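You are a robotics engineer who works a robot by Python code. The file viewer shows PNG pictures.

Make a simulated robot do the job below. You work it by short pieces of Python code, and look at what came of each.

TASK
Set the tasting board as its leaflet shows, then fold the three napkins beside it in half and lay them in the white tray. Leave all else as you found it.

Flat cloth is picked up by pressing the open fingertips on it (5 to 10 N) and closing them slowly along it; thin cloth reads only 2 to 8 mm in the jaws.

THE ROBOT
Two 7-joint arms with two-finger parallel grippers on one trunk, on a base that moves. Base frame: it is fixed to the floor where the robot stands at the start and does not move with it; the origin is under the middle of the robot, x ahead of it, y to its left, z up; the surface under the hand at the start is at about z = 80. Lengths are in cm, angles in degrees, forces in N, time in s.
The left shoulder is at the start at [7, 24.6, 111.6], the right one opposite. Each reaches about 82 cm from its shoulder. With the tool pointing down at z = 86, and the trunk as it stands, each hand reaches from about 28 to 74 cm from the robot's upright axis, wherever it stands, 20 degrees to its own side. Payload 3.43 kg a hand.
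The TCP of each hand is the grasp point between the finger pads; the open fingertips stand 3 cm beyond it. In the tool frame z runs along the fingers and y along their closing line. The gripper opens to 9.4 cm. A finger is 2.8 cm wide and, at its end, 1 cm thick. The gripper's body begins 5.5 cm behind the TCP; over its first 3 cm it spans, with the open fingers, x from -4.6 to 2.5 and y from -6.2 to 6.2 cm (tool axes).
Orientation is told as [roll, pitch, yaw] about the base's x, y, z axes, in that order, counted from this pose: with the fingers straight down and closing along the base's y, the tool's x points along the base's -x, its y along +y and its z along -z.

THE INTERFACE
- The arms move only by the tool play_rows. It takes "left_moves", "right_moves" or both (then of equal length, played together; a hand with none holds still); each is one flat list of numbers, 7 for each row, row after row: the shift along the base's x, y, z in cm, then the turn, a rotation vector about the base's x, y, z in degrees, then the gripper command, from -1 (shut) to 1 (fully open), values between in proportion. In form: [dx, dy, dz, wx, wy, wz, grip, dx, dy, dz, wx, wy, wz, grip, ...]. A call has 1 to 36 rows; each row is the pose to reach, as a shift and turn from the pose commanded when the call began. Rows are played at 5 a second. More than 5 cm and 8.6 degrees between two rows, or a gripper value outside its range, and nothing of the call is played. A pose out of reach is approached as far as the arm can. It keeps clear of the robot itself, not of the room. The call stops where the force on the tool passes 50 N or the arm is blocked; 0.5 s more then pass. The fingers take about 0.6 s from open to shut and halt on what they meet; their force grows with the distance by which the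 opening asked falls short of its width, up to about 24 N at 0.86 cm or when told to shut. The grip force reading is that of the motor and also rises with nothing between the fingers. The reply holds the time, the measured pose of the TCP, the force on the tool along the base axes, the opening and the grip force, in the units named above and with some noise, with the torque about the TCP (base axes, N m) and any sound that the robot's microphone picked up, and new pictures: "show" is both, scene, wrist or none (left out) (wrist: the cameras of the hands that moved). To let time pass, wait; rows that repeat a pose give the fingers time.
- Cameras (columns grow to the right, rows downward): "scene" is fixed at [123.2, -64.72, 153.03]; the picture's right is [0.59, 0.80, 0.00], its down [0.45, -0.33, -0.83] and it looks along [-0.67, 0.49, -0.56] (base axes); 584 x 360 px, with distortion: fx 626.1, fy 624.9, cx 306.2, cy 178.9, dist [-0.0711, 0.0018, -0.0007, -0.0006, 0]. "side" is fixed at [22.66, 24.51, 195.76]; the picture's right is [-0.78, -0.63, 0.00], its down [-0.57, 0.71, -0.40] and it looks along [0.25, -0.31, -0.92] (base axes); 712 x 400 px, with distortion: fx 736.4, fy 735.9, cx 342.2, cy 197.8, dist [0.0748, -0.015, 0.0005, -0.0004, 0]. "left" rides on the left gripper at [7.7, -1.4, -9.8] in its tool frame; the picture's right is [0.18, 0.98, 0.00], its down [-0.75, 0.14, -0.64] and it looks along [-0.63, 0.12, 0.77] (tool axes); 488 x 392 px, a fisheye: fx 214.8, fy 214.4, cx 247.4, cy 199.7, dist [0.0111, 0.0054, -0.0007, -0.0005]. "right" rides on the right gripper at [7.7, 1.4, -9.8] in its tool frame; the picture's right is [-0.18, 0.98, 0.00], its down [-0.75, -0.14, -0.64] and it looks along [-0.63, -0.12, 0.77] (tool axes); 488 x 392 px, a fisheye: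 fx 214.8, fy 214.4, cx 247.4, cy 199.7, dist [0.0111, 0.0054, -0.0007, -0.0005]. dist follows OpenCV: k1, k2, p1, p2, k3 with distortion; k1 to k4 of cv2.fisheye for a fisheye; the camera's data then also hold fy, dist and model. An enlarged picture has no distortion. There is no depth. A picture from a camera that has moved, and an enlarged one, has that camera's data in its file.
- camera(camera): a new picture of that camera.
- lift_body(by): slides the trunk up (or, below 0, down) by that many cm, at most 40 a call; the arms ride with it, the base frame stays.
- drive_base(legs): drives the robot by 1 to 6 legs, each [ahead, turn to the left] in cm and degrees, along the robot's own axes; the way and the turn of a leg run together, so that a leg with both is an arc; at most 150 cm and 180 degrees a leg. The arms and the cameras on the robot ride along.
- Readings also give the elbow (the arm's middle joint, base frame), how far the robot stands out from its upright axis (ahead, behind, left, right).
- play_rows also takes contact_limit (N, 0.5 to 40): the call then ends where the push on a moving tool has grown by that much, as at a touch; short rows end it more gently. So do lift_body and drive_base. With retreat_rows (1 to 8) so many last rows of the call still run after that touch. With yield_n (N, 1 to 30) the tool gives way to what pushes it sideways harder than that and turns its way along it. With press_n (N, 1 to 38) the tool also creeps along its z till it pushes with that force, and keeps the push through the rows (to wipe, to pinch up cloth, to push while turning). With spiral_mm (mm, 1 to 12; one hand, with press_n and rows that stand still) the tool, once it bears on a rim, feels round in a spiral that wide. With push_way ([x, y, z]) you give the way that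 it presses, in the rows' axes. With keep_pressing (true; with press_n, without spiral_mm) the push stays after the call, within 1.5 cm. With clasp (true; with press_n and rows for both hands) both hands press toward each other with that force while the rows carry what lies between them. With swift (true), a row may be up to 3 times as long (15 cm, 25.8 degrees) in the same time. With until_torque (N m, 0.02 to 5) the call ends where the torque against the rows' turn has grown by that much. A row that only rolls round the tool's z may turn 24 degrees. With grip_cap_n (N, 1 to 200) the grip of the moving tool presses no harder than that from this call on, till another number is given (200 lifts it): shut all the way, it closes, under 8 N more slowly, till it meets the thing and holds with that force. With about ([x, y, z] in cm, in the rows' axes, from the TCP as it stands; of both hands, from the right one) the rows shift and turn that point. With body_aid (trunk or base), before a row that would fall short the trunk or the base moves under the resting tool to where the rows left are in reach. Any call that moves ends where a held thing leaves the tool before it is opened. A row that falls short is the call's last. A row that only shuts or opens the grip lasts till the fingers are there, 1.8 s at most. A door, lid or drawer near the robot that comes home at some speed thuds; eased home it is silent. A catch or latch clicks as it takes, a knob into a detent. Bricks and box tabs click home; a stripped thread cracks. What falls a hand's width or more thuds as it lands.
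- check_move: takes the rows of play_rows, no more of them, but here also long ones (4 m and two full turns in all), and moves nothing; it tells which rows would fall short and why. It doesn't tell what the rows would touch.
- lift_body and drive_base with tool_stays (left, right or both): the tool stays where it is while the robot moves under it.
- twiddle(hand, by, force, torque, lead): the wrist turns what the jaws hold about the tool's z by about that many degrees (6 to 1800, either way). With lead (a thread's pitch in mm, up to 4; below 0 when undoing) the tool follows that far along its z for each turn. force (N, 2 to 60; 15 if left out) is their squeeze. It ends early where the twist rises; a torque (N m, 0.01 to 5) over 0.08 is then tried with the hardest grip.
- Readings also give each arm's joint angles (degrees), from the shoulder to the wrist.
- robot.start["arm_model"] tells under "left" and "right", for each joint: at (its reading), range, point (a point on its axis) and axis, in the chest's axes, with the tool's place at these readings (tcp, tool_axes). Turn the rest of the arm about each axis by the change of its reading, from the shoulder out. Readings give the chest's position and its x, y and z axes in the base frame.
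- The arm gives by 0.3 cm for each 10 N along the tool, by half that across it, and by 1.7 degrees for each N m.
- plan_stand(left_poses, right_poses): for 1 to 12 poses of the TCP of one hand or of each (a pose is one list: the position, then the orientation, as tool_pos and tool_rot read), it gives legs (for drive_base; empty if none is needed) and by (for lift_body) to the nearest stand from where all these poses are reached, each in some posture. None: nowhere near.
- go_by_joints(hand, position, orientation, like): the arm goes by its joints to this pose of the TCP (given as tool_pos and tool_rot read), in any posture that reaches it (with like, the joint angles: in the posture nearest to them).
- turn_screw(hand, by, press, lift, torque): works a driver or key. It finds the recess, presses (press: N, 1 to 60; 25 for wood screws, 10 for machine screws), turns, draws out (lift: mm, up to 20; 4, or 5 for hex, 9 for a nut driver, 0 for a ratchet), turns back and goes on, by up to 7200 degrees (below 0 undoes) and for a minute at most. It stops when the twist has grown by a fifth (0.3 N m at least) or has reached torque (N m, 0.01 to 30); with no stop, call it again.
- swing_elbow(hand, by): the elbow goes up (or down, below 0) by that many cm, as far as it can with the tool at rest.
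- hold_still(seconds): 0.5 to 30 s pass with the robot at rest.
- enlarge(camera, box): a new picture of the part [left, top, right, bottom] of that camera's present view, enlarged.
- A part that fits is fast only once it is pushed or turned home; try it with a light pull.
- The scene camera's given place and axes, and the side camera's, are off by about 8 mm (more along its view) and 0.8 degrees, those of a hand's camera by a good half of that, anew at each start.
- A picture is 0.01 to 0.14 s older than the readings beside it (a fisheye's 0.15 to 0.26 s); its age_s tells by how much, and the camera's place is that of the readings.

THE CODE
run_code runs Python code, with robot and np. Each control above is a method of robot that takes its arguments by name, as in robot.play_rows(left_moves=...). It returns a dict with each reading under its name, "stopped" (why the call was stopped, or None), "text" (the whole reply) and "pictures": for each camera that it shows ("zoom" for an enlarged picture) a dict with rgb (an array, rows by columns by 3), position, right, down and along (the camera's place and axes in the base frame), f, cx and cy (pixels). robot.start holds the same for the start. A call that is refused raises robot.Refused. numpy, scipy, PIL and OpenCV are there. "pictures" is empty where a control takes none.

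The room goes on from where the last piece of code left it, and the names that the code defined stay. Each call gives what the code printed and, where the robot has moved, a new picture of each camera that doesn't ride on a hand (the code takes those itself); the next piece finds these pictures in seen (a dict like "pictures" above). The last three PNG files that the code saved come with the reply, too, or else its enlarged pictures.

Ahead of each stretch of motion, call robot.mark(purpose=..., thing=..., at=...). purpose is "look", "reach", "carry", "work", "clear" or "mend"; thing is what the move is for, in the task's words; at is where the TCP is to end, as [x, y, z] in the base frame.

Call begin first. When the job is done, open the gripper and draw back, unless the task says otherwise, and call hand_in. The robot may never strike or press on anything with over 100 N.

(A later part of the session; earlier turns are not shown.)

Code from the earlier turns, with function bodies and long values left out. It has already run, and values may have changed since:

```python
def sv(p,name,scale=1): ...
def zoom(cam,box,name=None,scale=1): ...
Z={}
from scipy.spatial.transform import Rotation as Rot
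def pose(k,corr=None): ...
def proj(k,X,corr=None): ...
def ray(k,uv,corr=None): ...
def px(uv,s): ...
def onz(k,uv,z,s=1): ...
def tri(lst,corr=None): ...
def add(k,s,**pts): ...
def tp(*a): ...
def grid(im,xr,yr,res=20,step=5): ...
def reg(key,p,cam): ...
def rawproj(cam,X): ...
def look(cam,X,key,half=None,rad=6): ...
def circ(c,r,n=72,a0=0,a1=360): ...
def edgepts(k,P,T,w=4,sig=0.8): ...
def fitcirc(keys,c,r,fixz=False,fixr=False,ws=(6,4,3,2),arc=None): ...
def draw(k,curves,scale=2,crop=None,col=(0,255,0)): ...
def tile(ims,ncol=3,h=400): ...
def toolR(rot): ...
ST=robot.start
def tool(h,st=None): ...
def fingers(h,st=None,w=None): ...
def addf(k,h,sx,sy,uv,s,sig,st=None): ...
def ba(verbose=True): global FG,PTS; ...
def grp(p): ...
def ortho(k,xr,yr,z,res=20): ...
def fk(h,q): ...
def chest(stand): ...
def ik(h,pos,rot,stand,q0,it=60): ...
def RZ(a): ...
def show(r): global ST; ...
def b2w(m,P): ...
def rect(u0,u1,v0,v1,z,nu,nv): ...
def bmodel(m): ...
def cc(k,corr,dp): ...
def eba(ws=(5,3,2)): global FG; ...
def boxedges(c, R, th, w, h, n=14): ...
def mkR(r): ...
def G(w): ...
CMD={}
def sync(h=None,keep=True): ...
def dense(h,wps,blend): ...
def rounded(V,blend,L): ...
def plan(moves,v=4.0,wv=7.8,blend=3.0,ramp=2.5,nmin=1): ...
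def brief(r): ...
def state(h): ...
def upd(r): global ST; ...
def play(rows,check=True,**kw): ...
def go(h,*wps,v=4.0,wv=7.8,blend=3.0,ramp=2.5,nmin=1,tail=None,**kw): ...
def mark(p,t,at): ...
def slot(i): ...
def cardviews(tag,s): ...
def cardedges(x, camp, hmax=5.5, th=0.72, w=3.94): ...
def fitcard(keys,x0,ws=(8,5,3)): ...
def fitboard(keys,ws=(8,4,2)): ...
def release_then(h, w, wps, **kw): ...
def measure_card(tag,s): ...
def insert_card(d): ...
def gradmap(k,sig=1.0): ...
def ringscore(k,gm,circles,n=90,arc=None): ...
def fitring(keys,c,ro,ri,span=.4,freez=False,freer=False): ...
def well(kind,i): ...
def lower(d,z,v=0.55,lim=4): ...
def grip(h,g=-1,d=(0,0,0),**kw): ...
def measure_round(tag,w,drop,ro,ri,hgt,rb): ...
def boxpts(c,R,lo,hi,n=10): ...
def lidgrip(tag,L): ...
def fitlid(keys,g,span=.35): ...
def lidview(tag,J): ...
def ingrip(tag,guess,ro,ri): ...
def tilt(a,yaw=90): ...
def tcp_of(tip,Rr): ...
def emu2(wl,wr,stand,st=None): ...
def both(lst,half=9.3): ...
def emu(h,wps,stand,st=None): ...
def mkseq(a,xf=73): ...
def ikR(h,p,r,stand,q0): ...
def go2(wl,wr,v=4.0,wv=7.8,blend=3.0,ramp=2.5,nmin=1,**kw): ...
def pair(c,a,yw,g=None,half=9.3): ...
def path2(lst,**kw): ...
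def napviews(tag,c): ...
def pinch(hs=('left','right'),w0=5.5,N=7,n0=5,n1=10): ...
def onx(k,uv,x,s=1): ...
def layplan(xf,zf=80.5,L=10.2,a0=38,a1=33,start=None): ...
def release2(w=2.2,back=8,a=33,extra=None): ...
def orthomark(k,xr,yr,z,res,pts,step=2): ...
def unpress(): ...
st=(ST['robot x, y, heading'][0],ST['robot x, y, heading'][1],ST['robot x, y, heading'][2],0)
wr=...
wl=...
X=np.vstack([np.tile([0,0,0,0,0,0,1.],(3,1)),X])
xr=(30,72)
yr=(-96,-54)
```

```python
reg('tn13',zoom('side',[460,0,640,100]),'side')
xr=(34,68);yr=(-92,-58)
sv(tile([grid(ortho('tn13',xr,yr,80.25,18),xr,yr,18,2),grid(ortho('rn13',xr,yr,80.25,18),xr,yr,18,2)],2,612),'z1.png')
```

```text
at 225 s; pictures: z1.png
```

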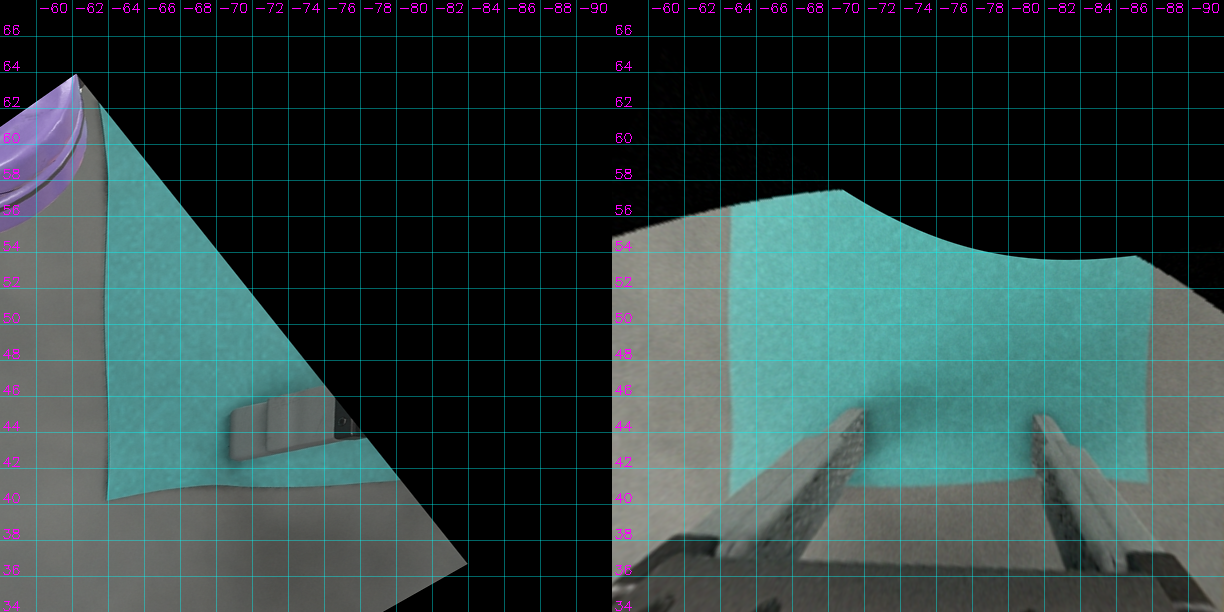

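```python
p,R_,g=CMD['right']; CMD['right']=(p-[0,0,.12],R_,g)
C3=np.array([52.85,-75.9]); y3=92.2
mark('reach','teal napkin',[52.5,-66.6,83.3])
a=pair((*C3,84.5),0,y3,G(5.5)); b=pair((*C3,80.75),0,y3,G(5.5)); pl,Rl,gl=CMD['left']
wl=[(pl+[-.5,-2,.3],tilt(29,89),G(2.5)),((56,-54,91),tilt(12,91),G(4.5)),a[0],b[0]]
wr=[(p+[0,0,3],178,1.0),((49,-82,88),130,G(7)),a[1],b[1]]
r=go2(wl,wr,v=3.5,blend=[1,5,2],ramp=2.5)
napviews('n14',(50,-62,82))
xr=(36,70);yr=(-93,-59); pp=[ST['left_tool_pos'],ST['right_tool_pos']]
sv(tile([orthomark(k,xr,yr,80.25,18,pp) for k in['ln14','rn14']],2,612),'z2.png')
```

```text
t 228.6 stopped: None ["left joints allow a turn about the tool's z of: [120.0, -170.0]", "right joints allow a turn about the tool's z of: [70.0, -270.0]"]
left pos [52.47, -66.64, 83.63] rot [0.0, 0.2, 92.1] F [0.5, -0.3, -0.5] w 5.53 gf 0.0 q [76.8, -17.3, 90.9, 51.3, 44.8, 103.5, -51.1] chest z 111.78
right pos [53.15, -85.25, 83.66] rot [0.1, -0.3, 92.0] F [-0.1, -0.4, 0.5] w 5.59 gf 0.1 q [120.3, 61.1, 37.4, 102.3, 79.5, 73.7, 99.2] chest z 111.78
at 229 s; pictures: scene, side, z1.png, z2.png
```

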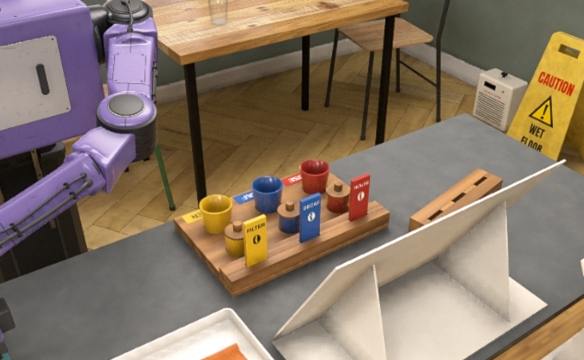

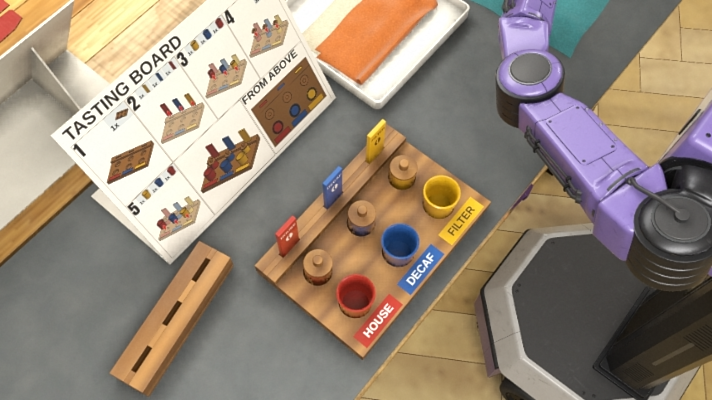

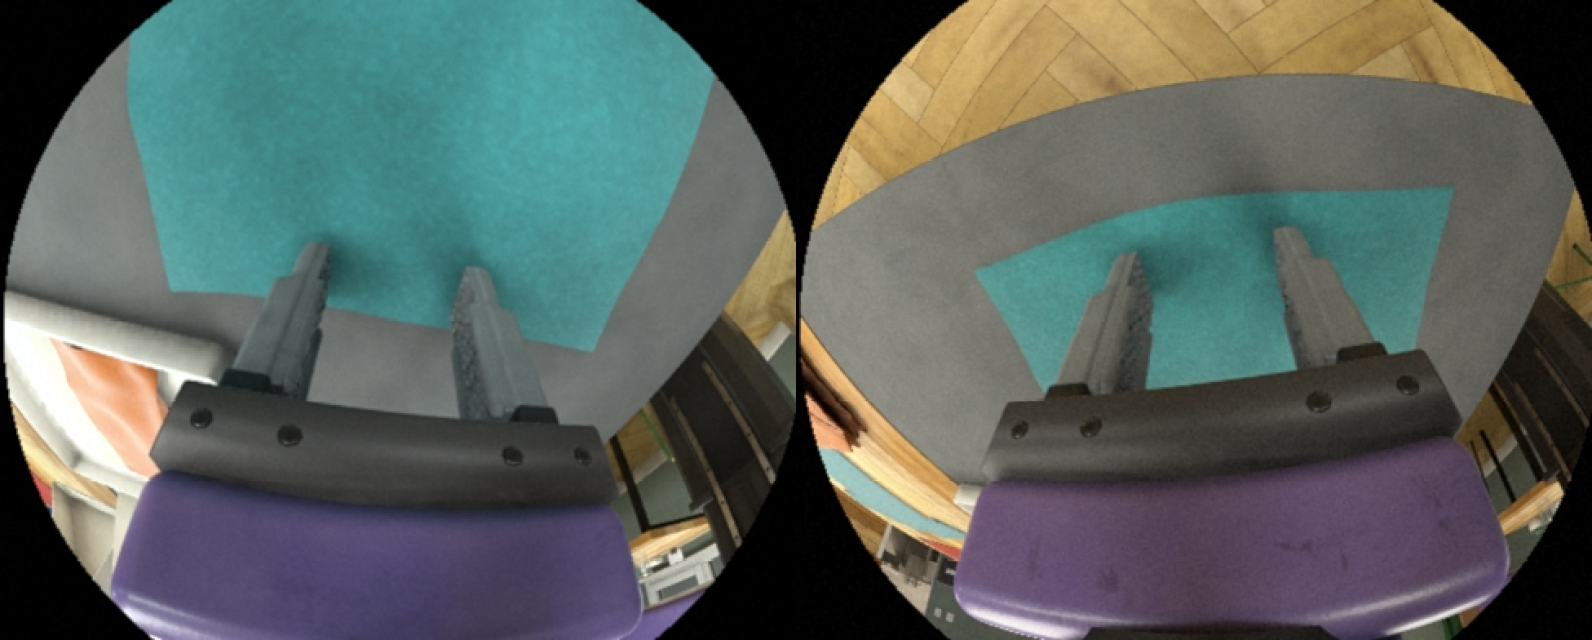

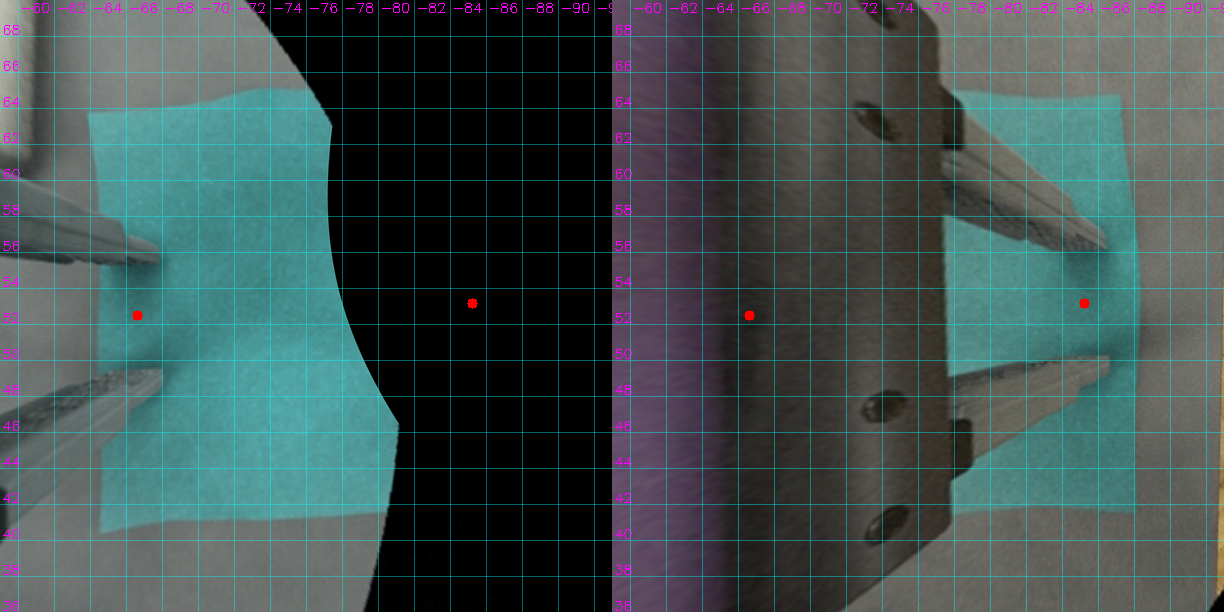

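```python
mark('work','teal napkin',[52.5,-65.6,98.5])
r=pinch(n0=4,n1=8); napviews('n15',(46,-60,82))
sv(tile([orthomark(k,xr,yr,80.25,18,pp) for k in['ln15','rn15']],2,612),'z2.png')
```

```text
t 236.3 stopped: None ["left joints allow a turn about the tool's z of: [120.0, -180.0]", "right joints allow a turn about the tool's z of: [70.0, -270.0]"]
left pos [52.35, -66.59, 83.11] rot [-0.2, 0.0, 92.1] F [-0.1, 0.0, 7.2] w 0.69 gf 2.8 q [76.2, -17.7, 90.4, 50.5, 44.8, 102.8, -51.1] chest z 111.78
right pos [52.98, -85.22, 83.14] rot [0.1, -0.2, 92.0] F [-2.5, -1.3, 7.3] w 0.22 gf 15.5 q [119.3, 60.8, 37.4, 101.9, 79.6, 72.9, 99.5] chest z 111.78
at 236 s; pictures: scene, side, z1.png, z2.png
```

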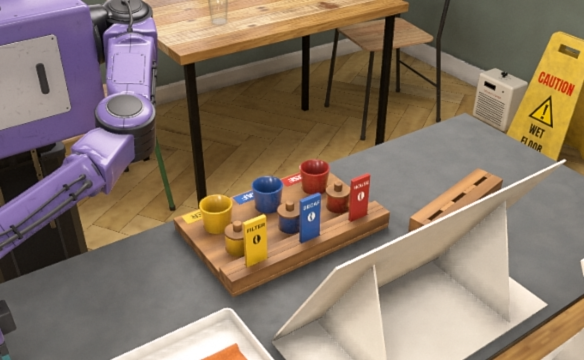

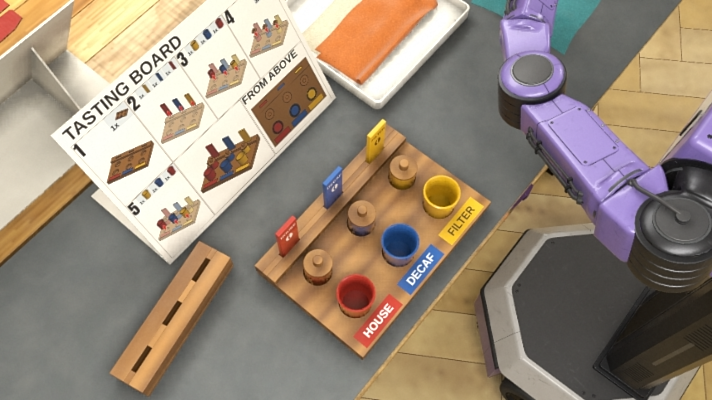

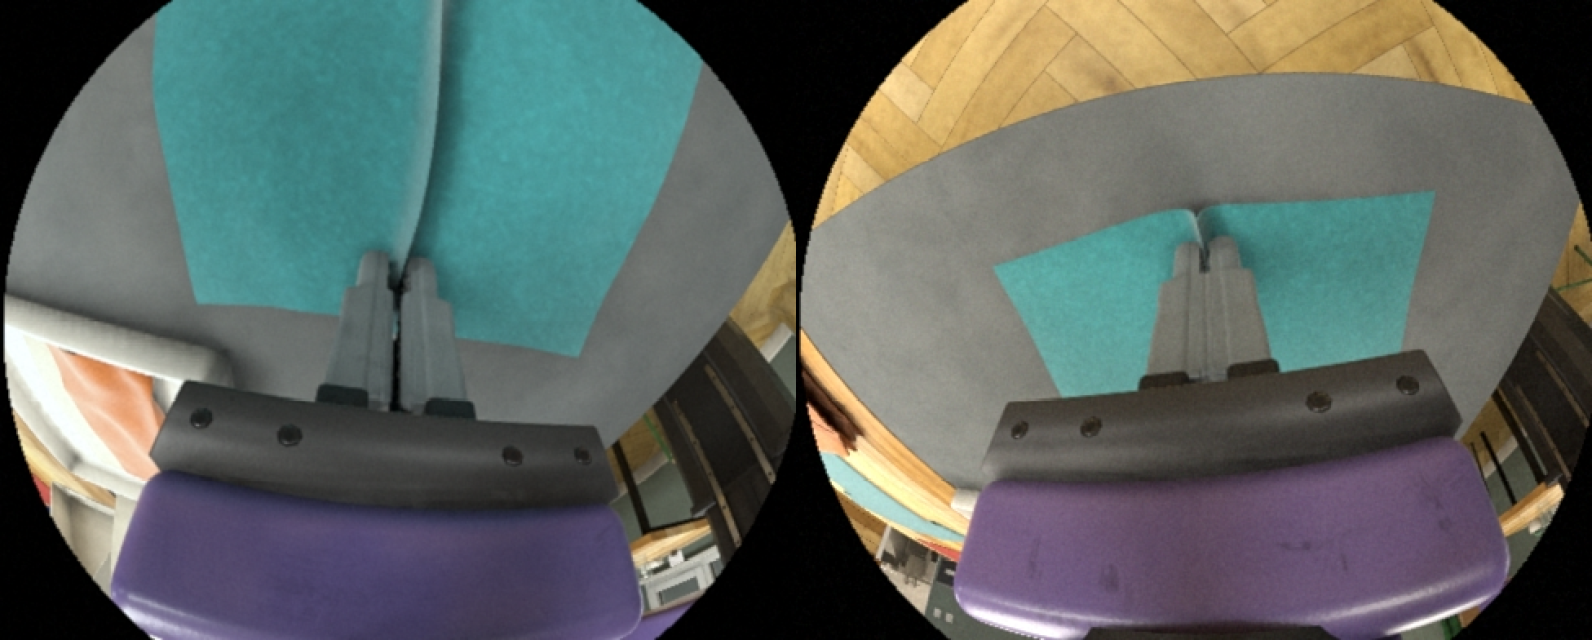

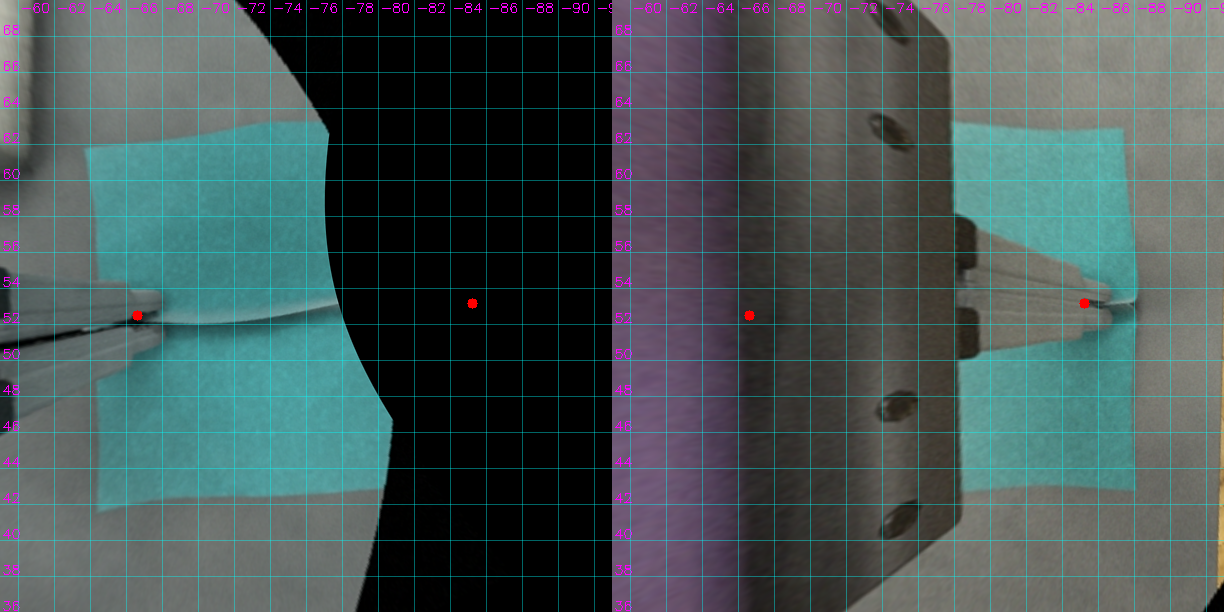

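```python
unpress()
pl,pr=CMD['left'][0],CMD['right'][0]; c=(pl+pr)/2; hf=np.linalg.norm((pl-pr)[:2])/2-.05; print(c,hf)
r=go2(*path2([((c[0],c[1],88),0,y3,None,hf),((c[0],c[1]+1,95.8),0,y3,None,hf)]),v=1.7,ramp=2.5)
assert all(.1<ST[h+'_grip_width']<.8 for h in('left','right'))
napviews('n16',(47,-62,88))
```

```text
[ 52.66 -75.91  82.88] 9.270324565164023
t 239.2 stopped: None ["left joints allow a turn about the tool's z of: [120.0, -250.0]", "right joints allow a turn about the tool's z of: [80.0, -260.0]"]
left pos [52.5, -65.63, 98.61] rot [0.4, 0.1, 92.1] F [0.8, -0.2, -0.7] w 0.21 gf 22.0 q [94.4, -14.3, 95.3, 56.4, 51.9, 117.9, -56.4] chest z 111.78
right pos [53.13, -84.24, 98.66] rot [-0.3, -0.2, 92.1] F [0.2, -0.8, -0.1] w 0.22 gf 15.4 q [140.7, 61.9, 38.4, 104.8, 80.6, 96.3, 89.5] chest z 111.78
at 240 s; pictures: scene, side, z1.png, z2.png
```

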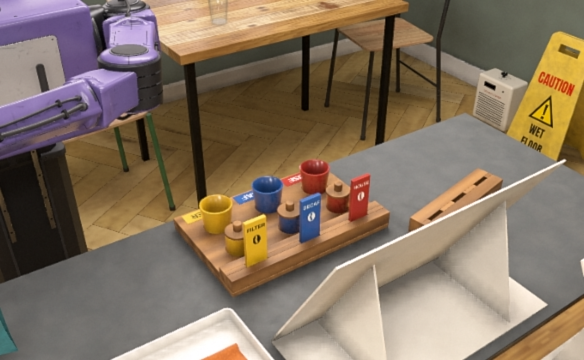

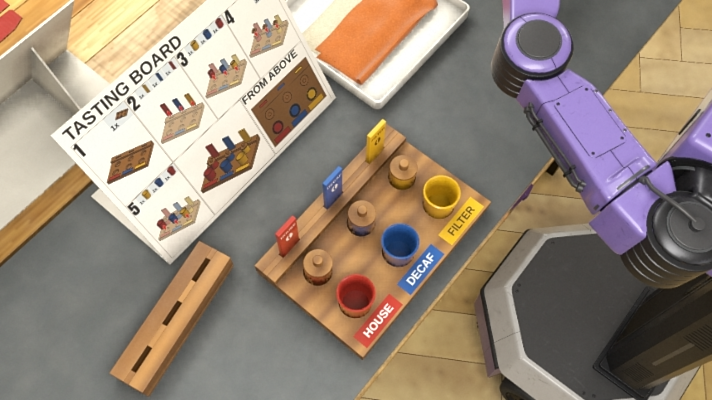

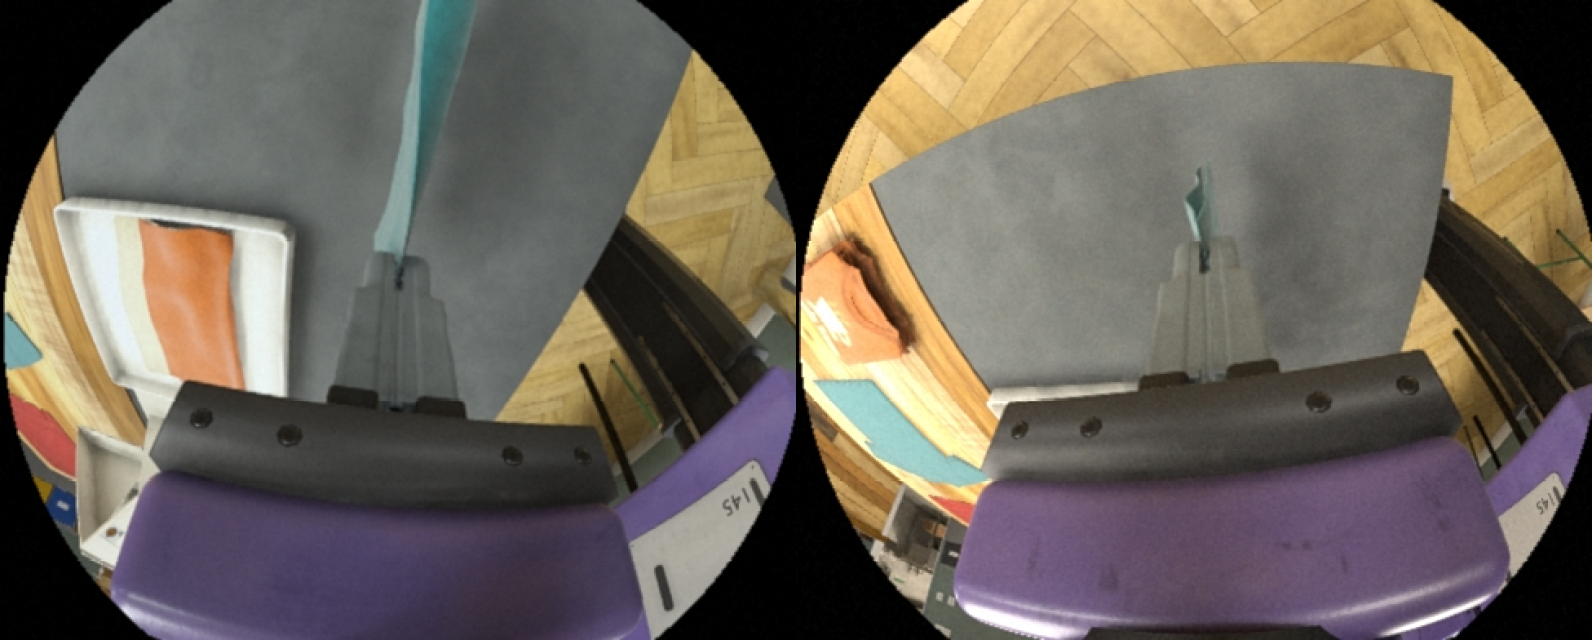

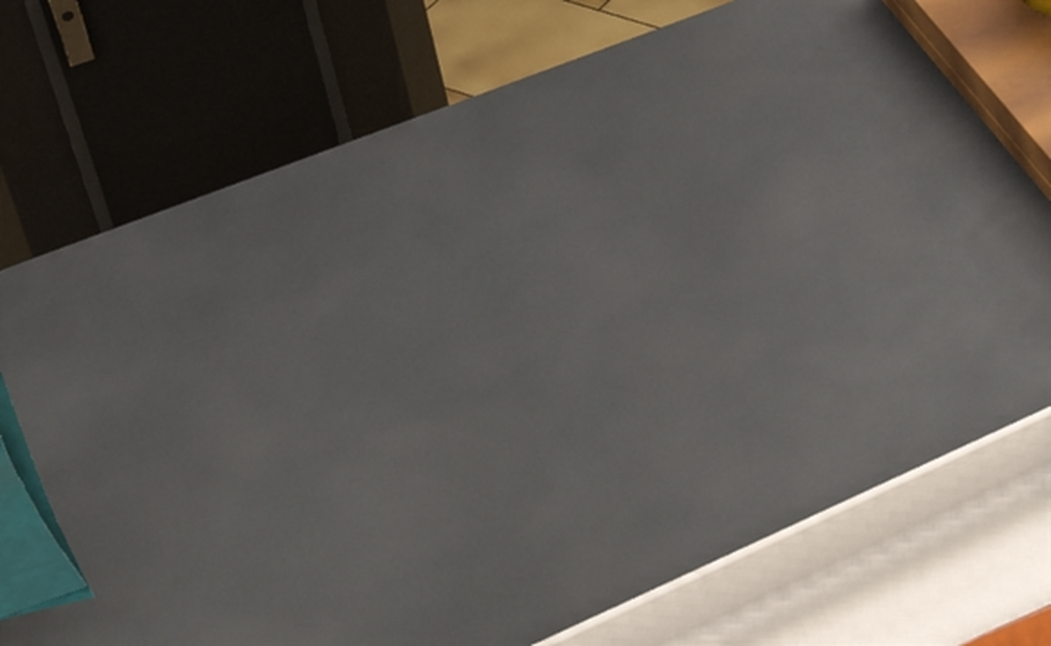

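```python
TY=-46.5
mark('carry','teal napkin',[63.5,-37.2,85])
W2=path2([((55,-62,97.3),7,91,None,hf),((64,-49,97.3),20,89,None,hf),((75.6,TY,94.6),33,89,None,hf)])
lay=path2([((75.0,TY,92.5),33,89,None,hf),((72.2,TY,90.7),32,89,None,hf),((65.0,TY,82.4),30,89,None,hf),((60.3,TY,89),30,89,None,hf)])
st=(*ST['robot x, y, heading'],0)
t=emu2([w[:2] for w in W2[0]+lay[0]],[w[:2] for w in W2[1]+lay[1]],st); print(t); assert 'every row' in t
r=go2(*W2,v=3.0,blend=[5,7],ramp=4)
napviews('n17',(70,-43,88))
```

```text
every row is in reach
t 243.7 stopped: None ["left joints allow a turn about the tool's z of: [120.0, -270.0]", "right joints allow a turn about the tool's z of: [40.0, -300.0]"]
left pos [74.28, -37.19, 96.97] rot [-32.7, -0.4, 89.0] F [-0.5, 1.2, -1.9] w 0.21 gf 22.7 q [87.0, 26.6, 96.6, 73.8, 36.6, 85.7, -65.8] chest z 111.81
right pos [73.96, -55.78, 96.97] rot [-33.1, -0.4, 89.2] F [-2.8, 0.6, 0.4] w 0.21 gf 15.5 q [110.6, 11.7, 58.5, 68.3, 73.3, 63.3, 133.6] chest z 111.81
at 244 s; pictures: scene, side, z1.png, z2.png
```

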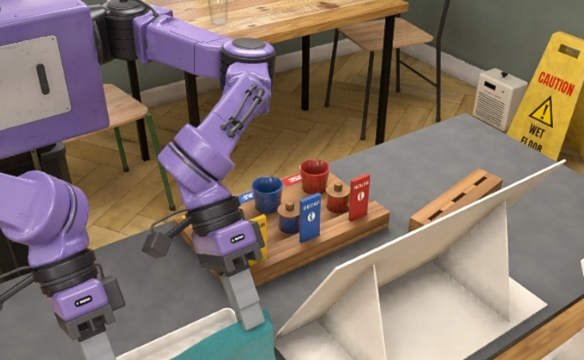

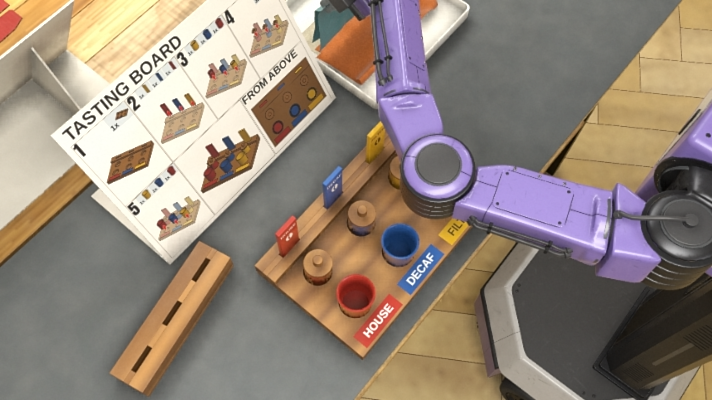

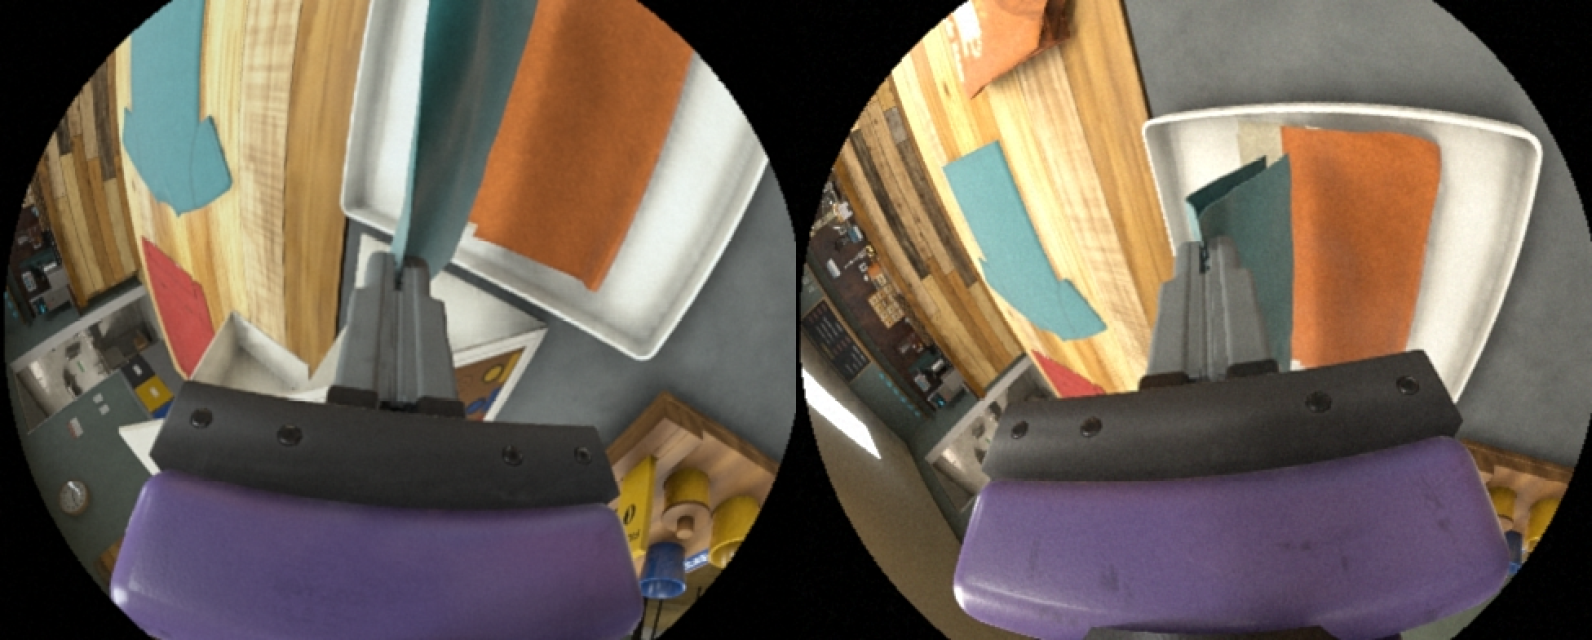

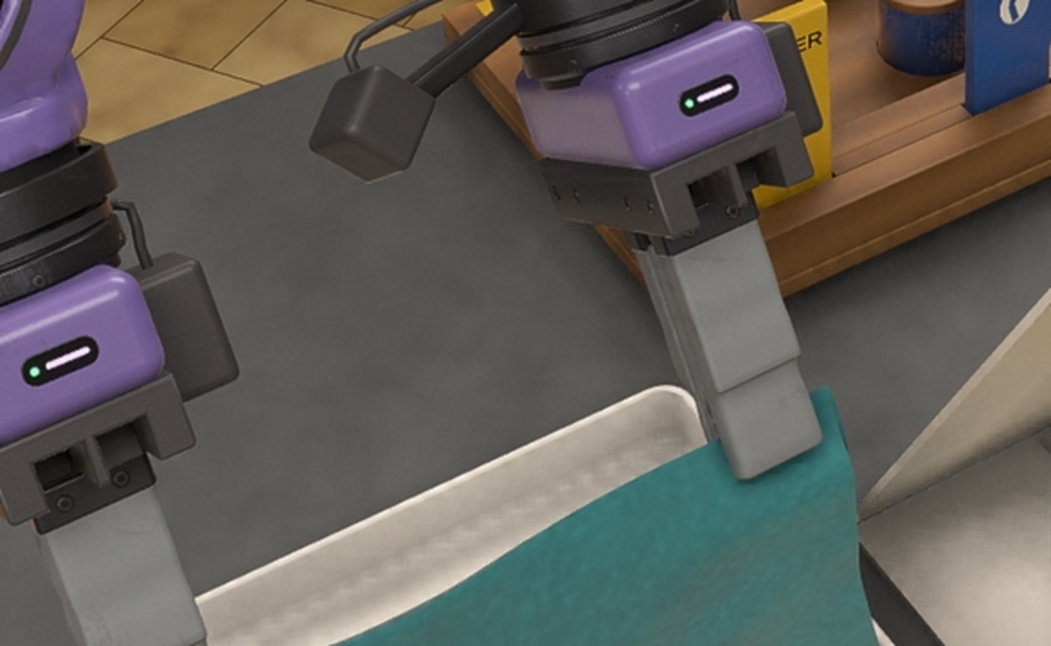

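```python
print(onz('rn17',(1287-797,154),83.6,640/392),onz('ln17',(462,236),83.6,640/392))
TY=-46.7
r=go2(*path2([((74.4,TY,92.5),33,89,None,hf),((71.7,TY,90.7),32,89,None,hf),((65.0,TY,82.4),30,89,None,hf)]),v=1.3,blend=[1,1.5],ramp=2.5)
napviews('n18',(62,-40,88))
```

```text
[ 76.02 -57.94  83.6 ] [ 77.09 -35.76  83.6 ]
t 248.3 stopped: None ["left joints allow a turn about the tool's z of: [160.0, -260.0]", "right joints allow a turn about the tool's z of: [80.0, -340.0]"]
left pos [63.82, -37.4, 84.82] rot [-29.8, -0.2, 89.1] F [0.3, 0.7, -1.7] w 0.21 gf 22.2 q [74.7, 37.7, 91.8, 98.3, 25.4, 84.0, -48.0] chest z 111.74
right pos [63.54, -56.0, 84.9] rot [-29.9, -0.5, 89.0] F [-2.6, 0.1, 0.5] w 0.21 gf 15.4 q [108.0, 17.3, 51.2, 93.4, 56.5, 57.9, 162.3] chest z 111.74
at 248 s; pictures: scene, side, z1.png, z2.png
```

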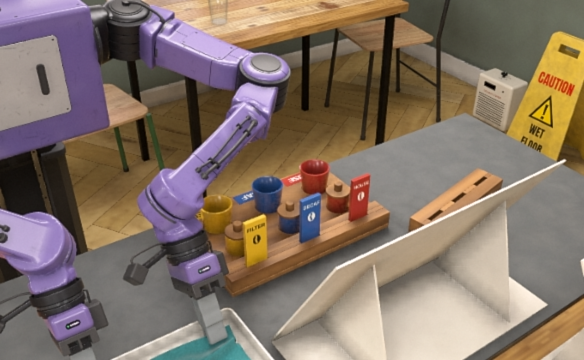

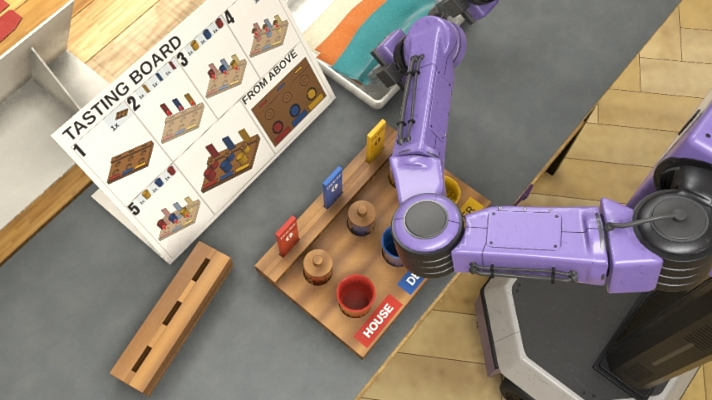

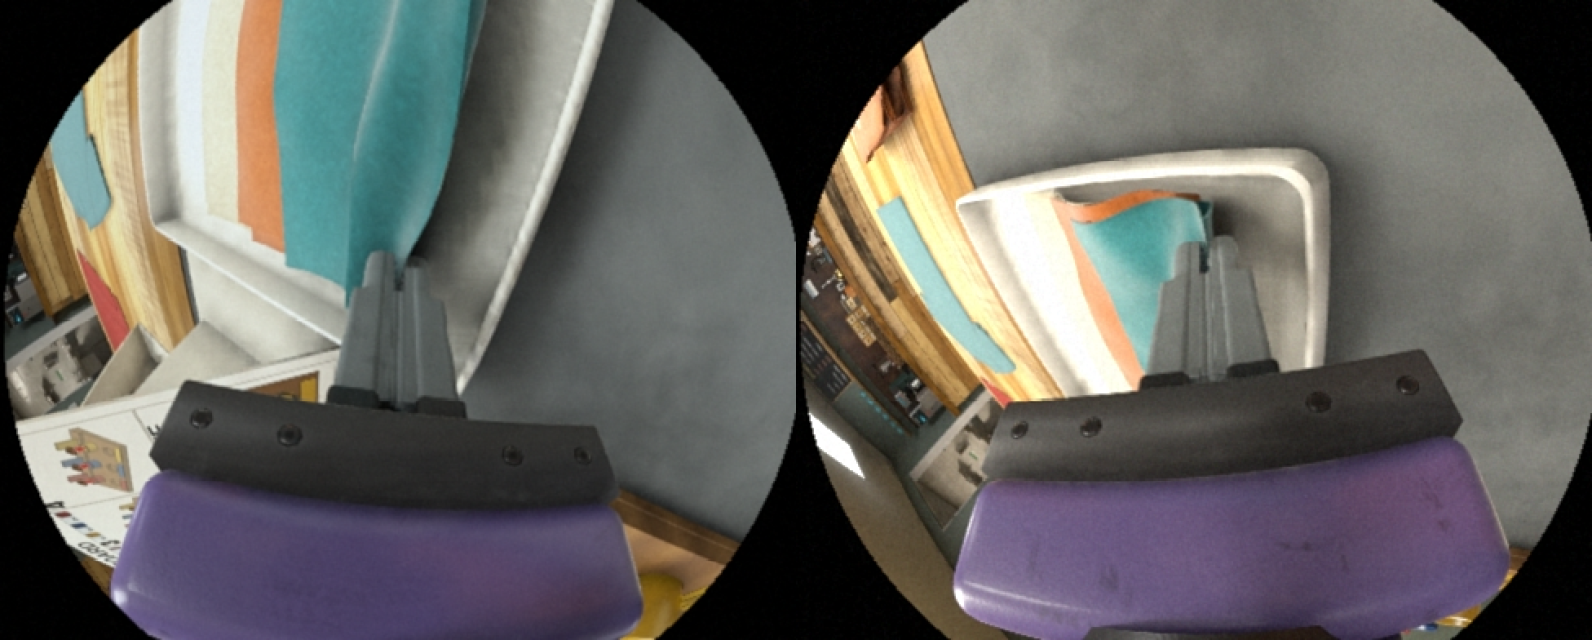

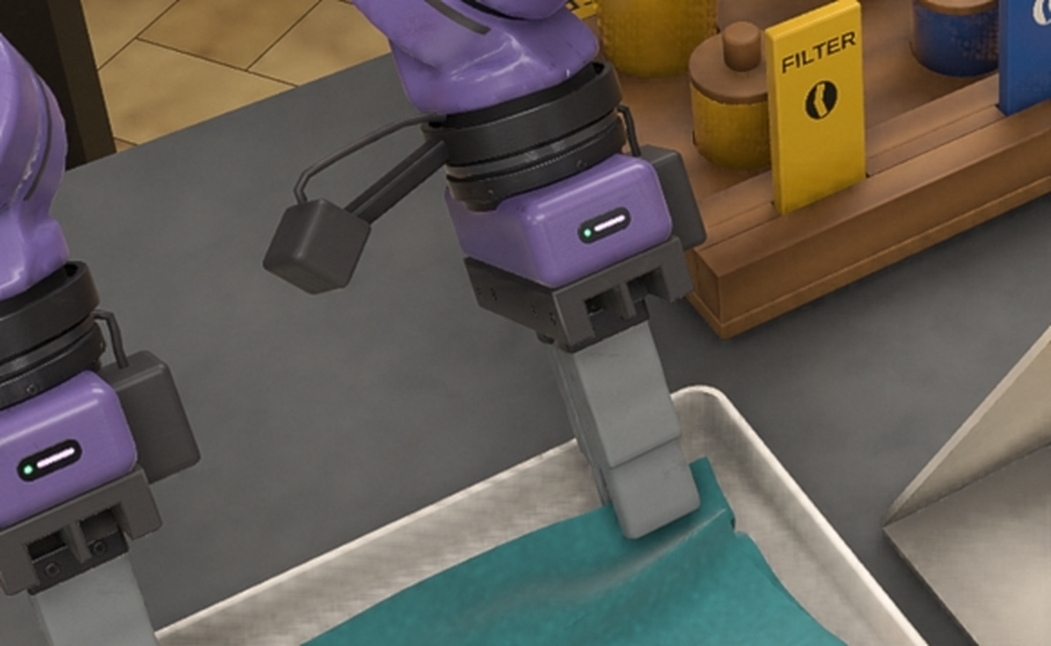

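```python
u=np.array([-np.sin(np.radians(30)),0,np.cos(np.radians(30))]); rows={}
for h in('left','right'):
    X=[[-.4,0,.2,0,0,0,-1],[-.7,0,.35,0,0,0,-1]]+[[*(np.array([-.7,0,.4])+u*s),0,0,0,G(2.2)] for s in(0.05,.5,1.5,3,5,6.8,8)]
    rows[h]=np.array(X,float)
mark('clear','teal napkin',CMD['left'][0]+rows['left'][-1,:3])
r=play(rows)
napviews('n19',(68,-45,84))
xr=(56,92);yr=(-65,-29)
sv(tile([grid(ortho(k,xr,yr,81,18),xr,yr,18,2) for k in['ln19','rn19']],2,650),'z2.png')
reg('tn19',zoom('side',[290,0,480,107]),'side'); sv(Z['tn19'],'z3.png',1.6)
```

```text
t 250.8 stopped: None ["left joints allow a turn about the tool's z of: [160.0, -270.0]", "right joints allow a turn about the tool's z of: [100.0, -340.0]"]
left pos [59.12, -37.37, 92.15] rot [-29.8, -0.1, 89.1] F [-0.4, 1.0, -2.6] w 2.21 gf 0.1 q [83.3, 43.6, 92.2, 112.3, 28.1, 94.6, -47.7] chest z 111.71
right pos [58.74, -55.98, 92.17] rot [-30.0, -0.5, 89.1] F [-2.0, 0.0, 0.5] w 2.21 gf 0.0 q [120.2, 22.2, 53.1, 107.7, 59.8, 64.3, 162.8] chest z 111.71
at 251 s; pictures: scene, side, z1.png, z2.png, z3.png
```

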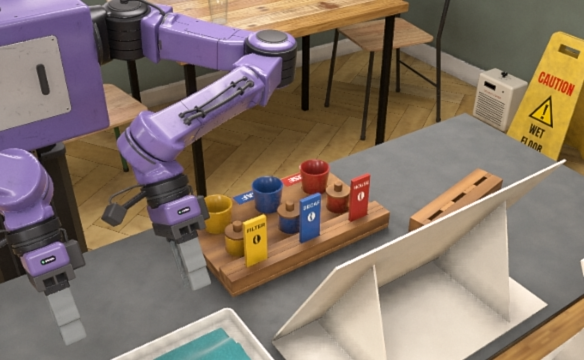

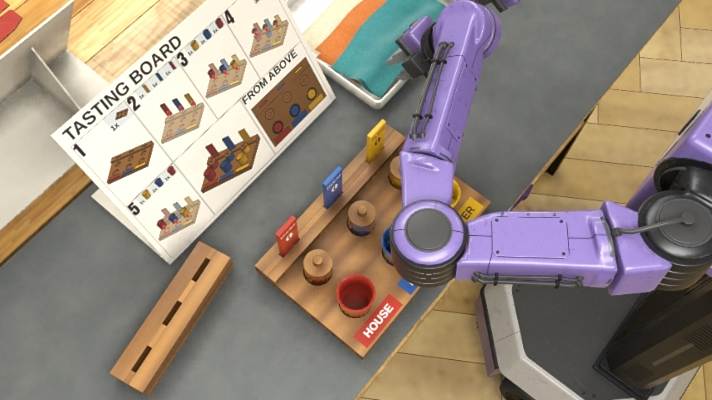

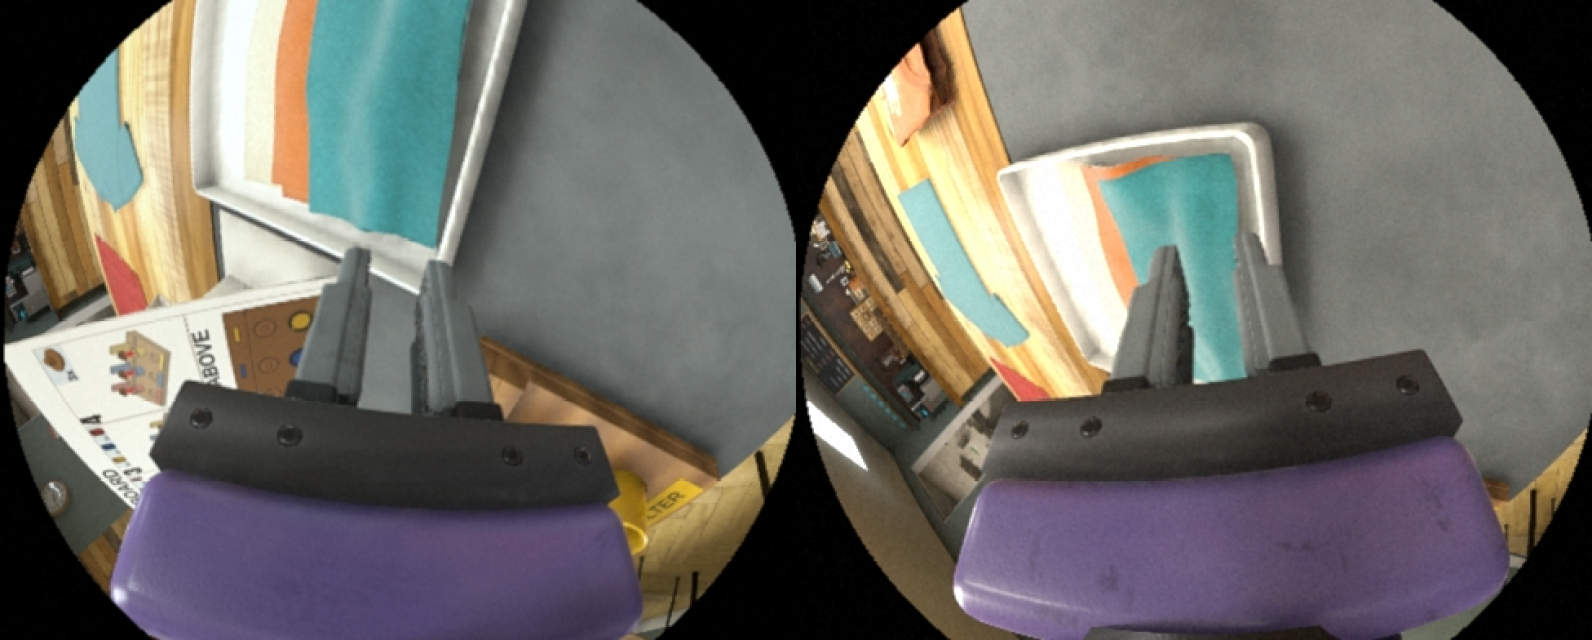

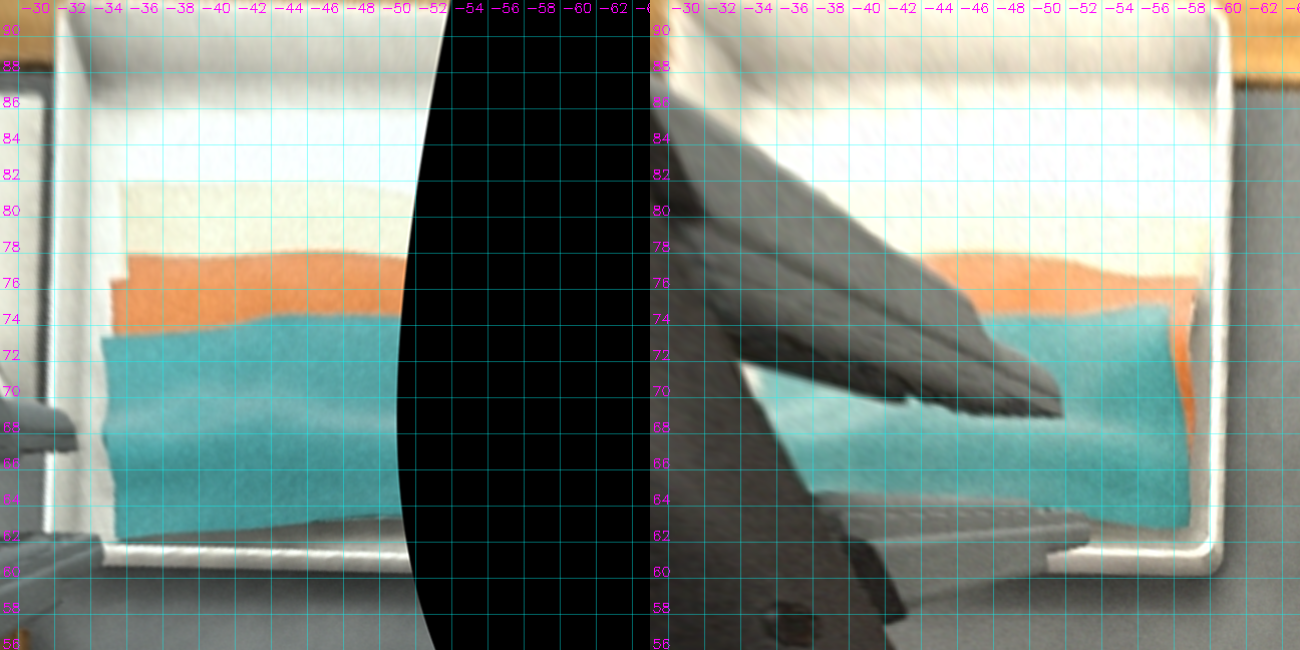

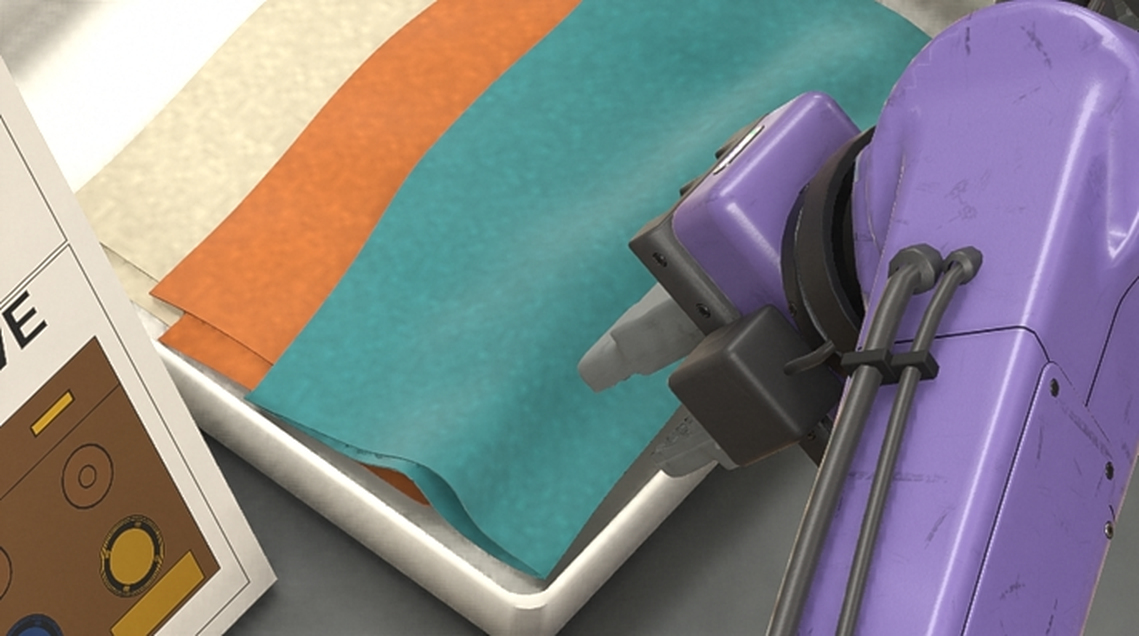

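```python
mark('clear','napkins',[47,-42,101])
r=go2([((47,-41,101),tilt(8,89),1.0)],[((47,-66,101),tilt(8,89),1.0)],v=3,ramp=2.5)
reg('s_end',zoom('scene',[130,140,420,360],'z1.png',2),'scene')
reg('t_end',zoom('side',[280,0,490,118],'z2.png',1.6),'side')
for h in('left','right'): look(h,(72,-47,81),h[0]+'_end',half=np.array([62,62]))
sv(tile([Z['l_end']['rgb'],Z['r_end']['rgb']],2,750),'z3.png')
print('board shift',fitboard(['s_end']))
for n,i in(('Y',-1),('B',0),('R',1)):
    w=well('c',i); look('scene',w+[0,0,3],'s_e'+n,half=np.array([48,30])); x,e=fitring(['s_e'+n],w+[0,0,4.85],2.99,2.68,span=.3); print('cup',n,x[:2]-w[:2],round(e,1))
```

```text
t 253.0 stopped: None ["left joints allow a turn about the tool's z of: [130.0, -260.0]", "right joints allow a turn about the tool's z of: [40.0, -300.0]"]
left pos [47.16, -40.97, 100.85] rot [-7.8, -0.3, 88.9] F [0.8, 0.1, -1.3] w 9.39 gf 0.0 q [95.1, 39.2, 98.5, 118.3, 50.4, 120.0, -52.7] chest z 111.73
right pos [47.11, -65.99, 100.93] rot [-8.1, -0.3, 89.1] F [0.0, 0.0, 0.3] w 9.4 gf 0.1 q [139.0, 47.4, 53.0, 124.3, 85.4, 85.4, 130.7] chest z 111.73
board shift [-0.09  0.01]
cup Y [ 0.07 -0.11] 8.4
cup B [ 0.01 -0.12] 7.7
cup R [ 0.01 -0.13] 7.6
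at 253 s; pictures: scene, side, z1.png, z2.png, z3.png
```

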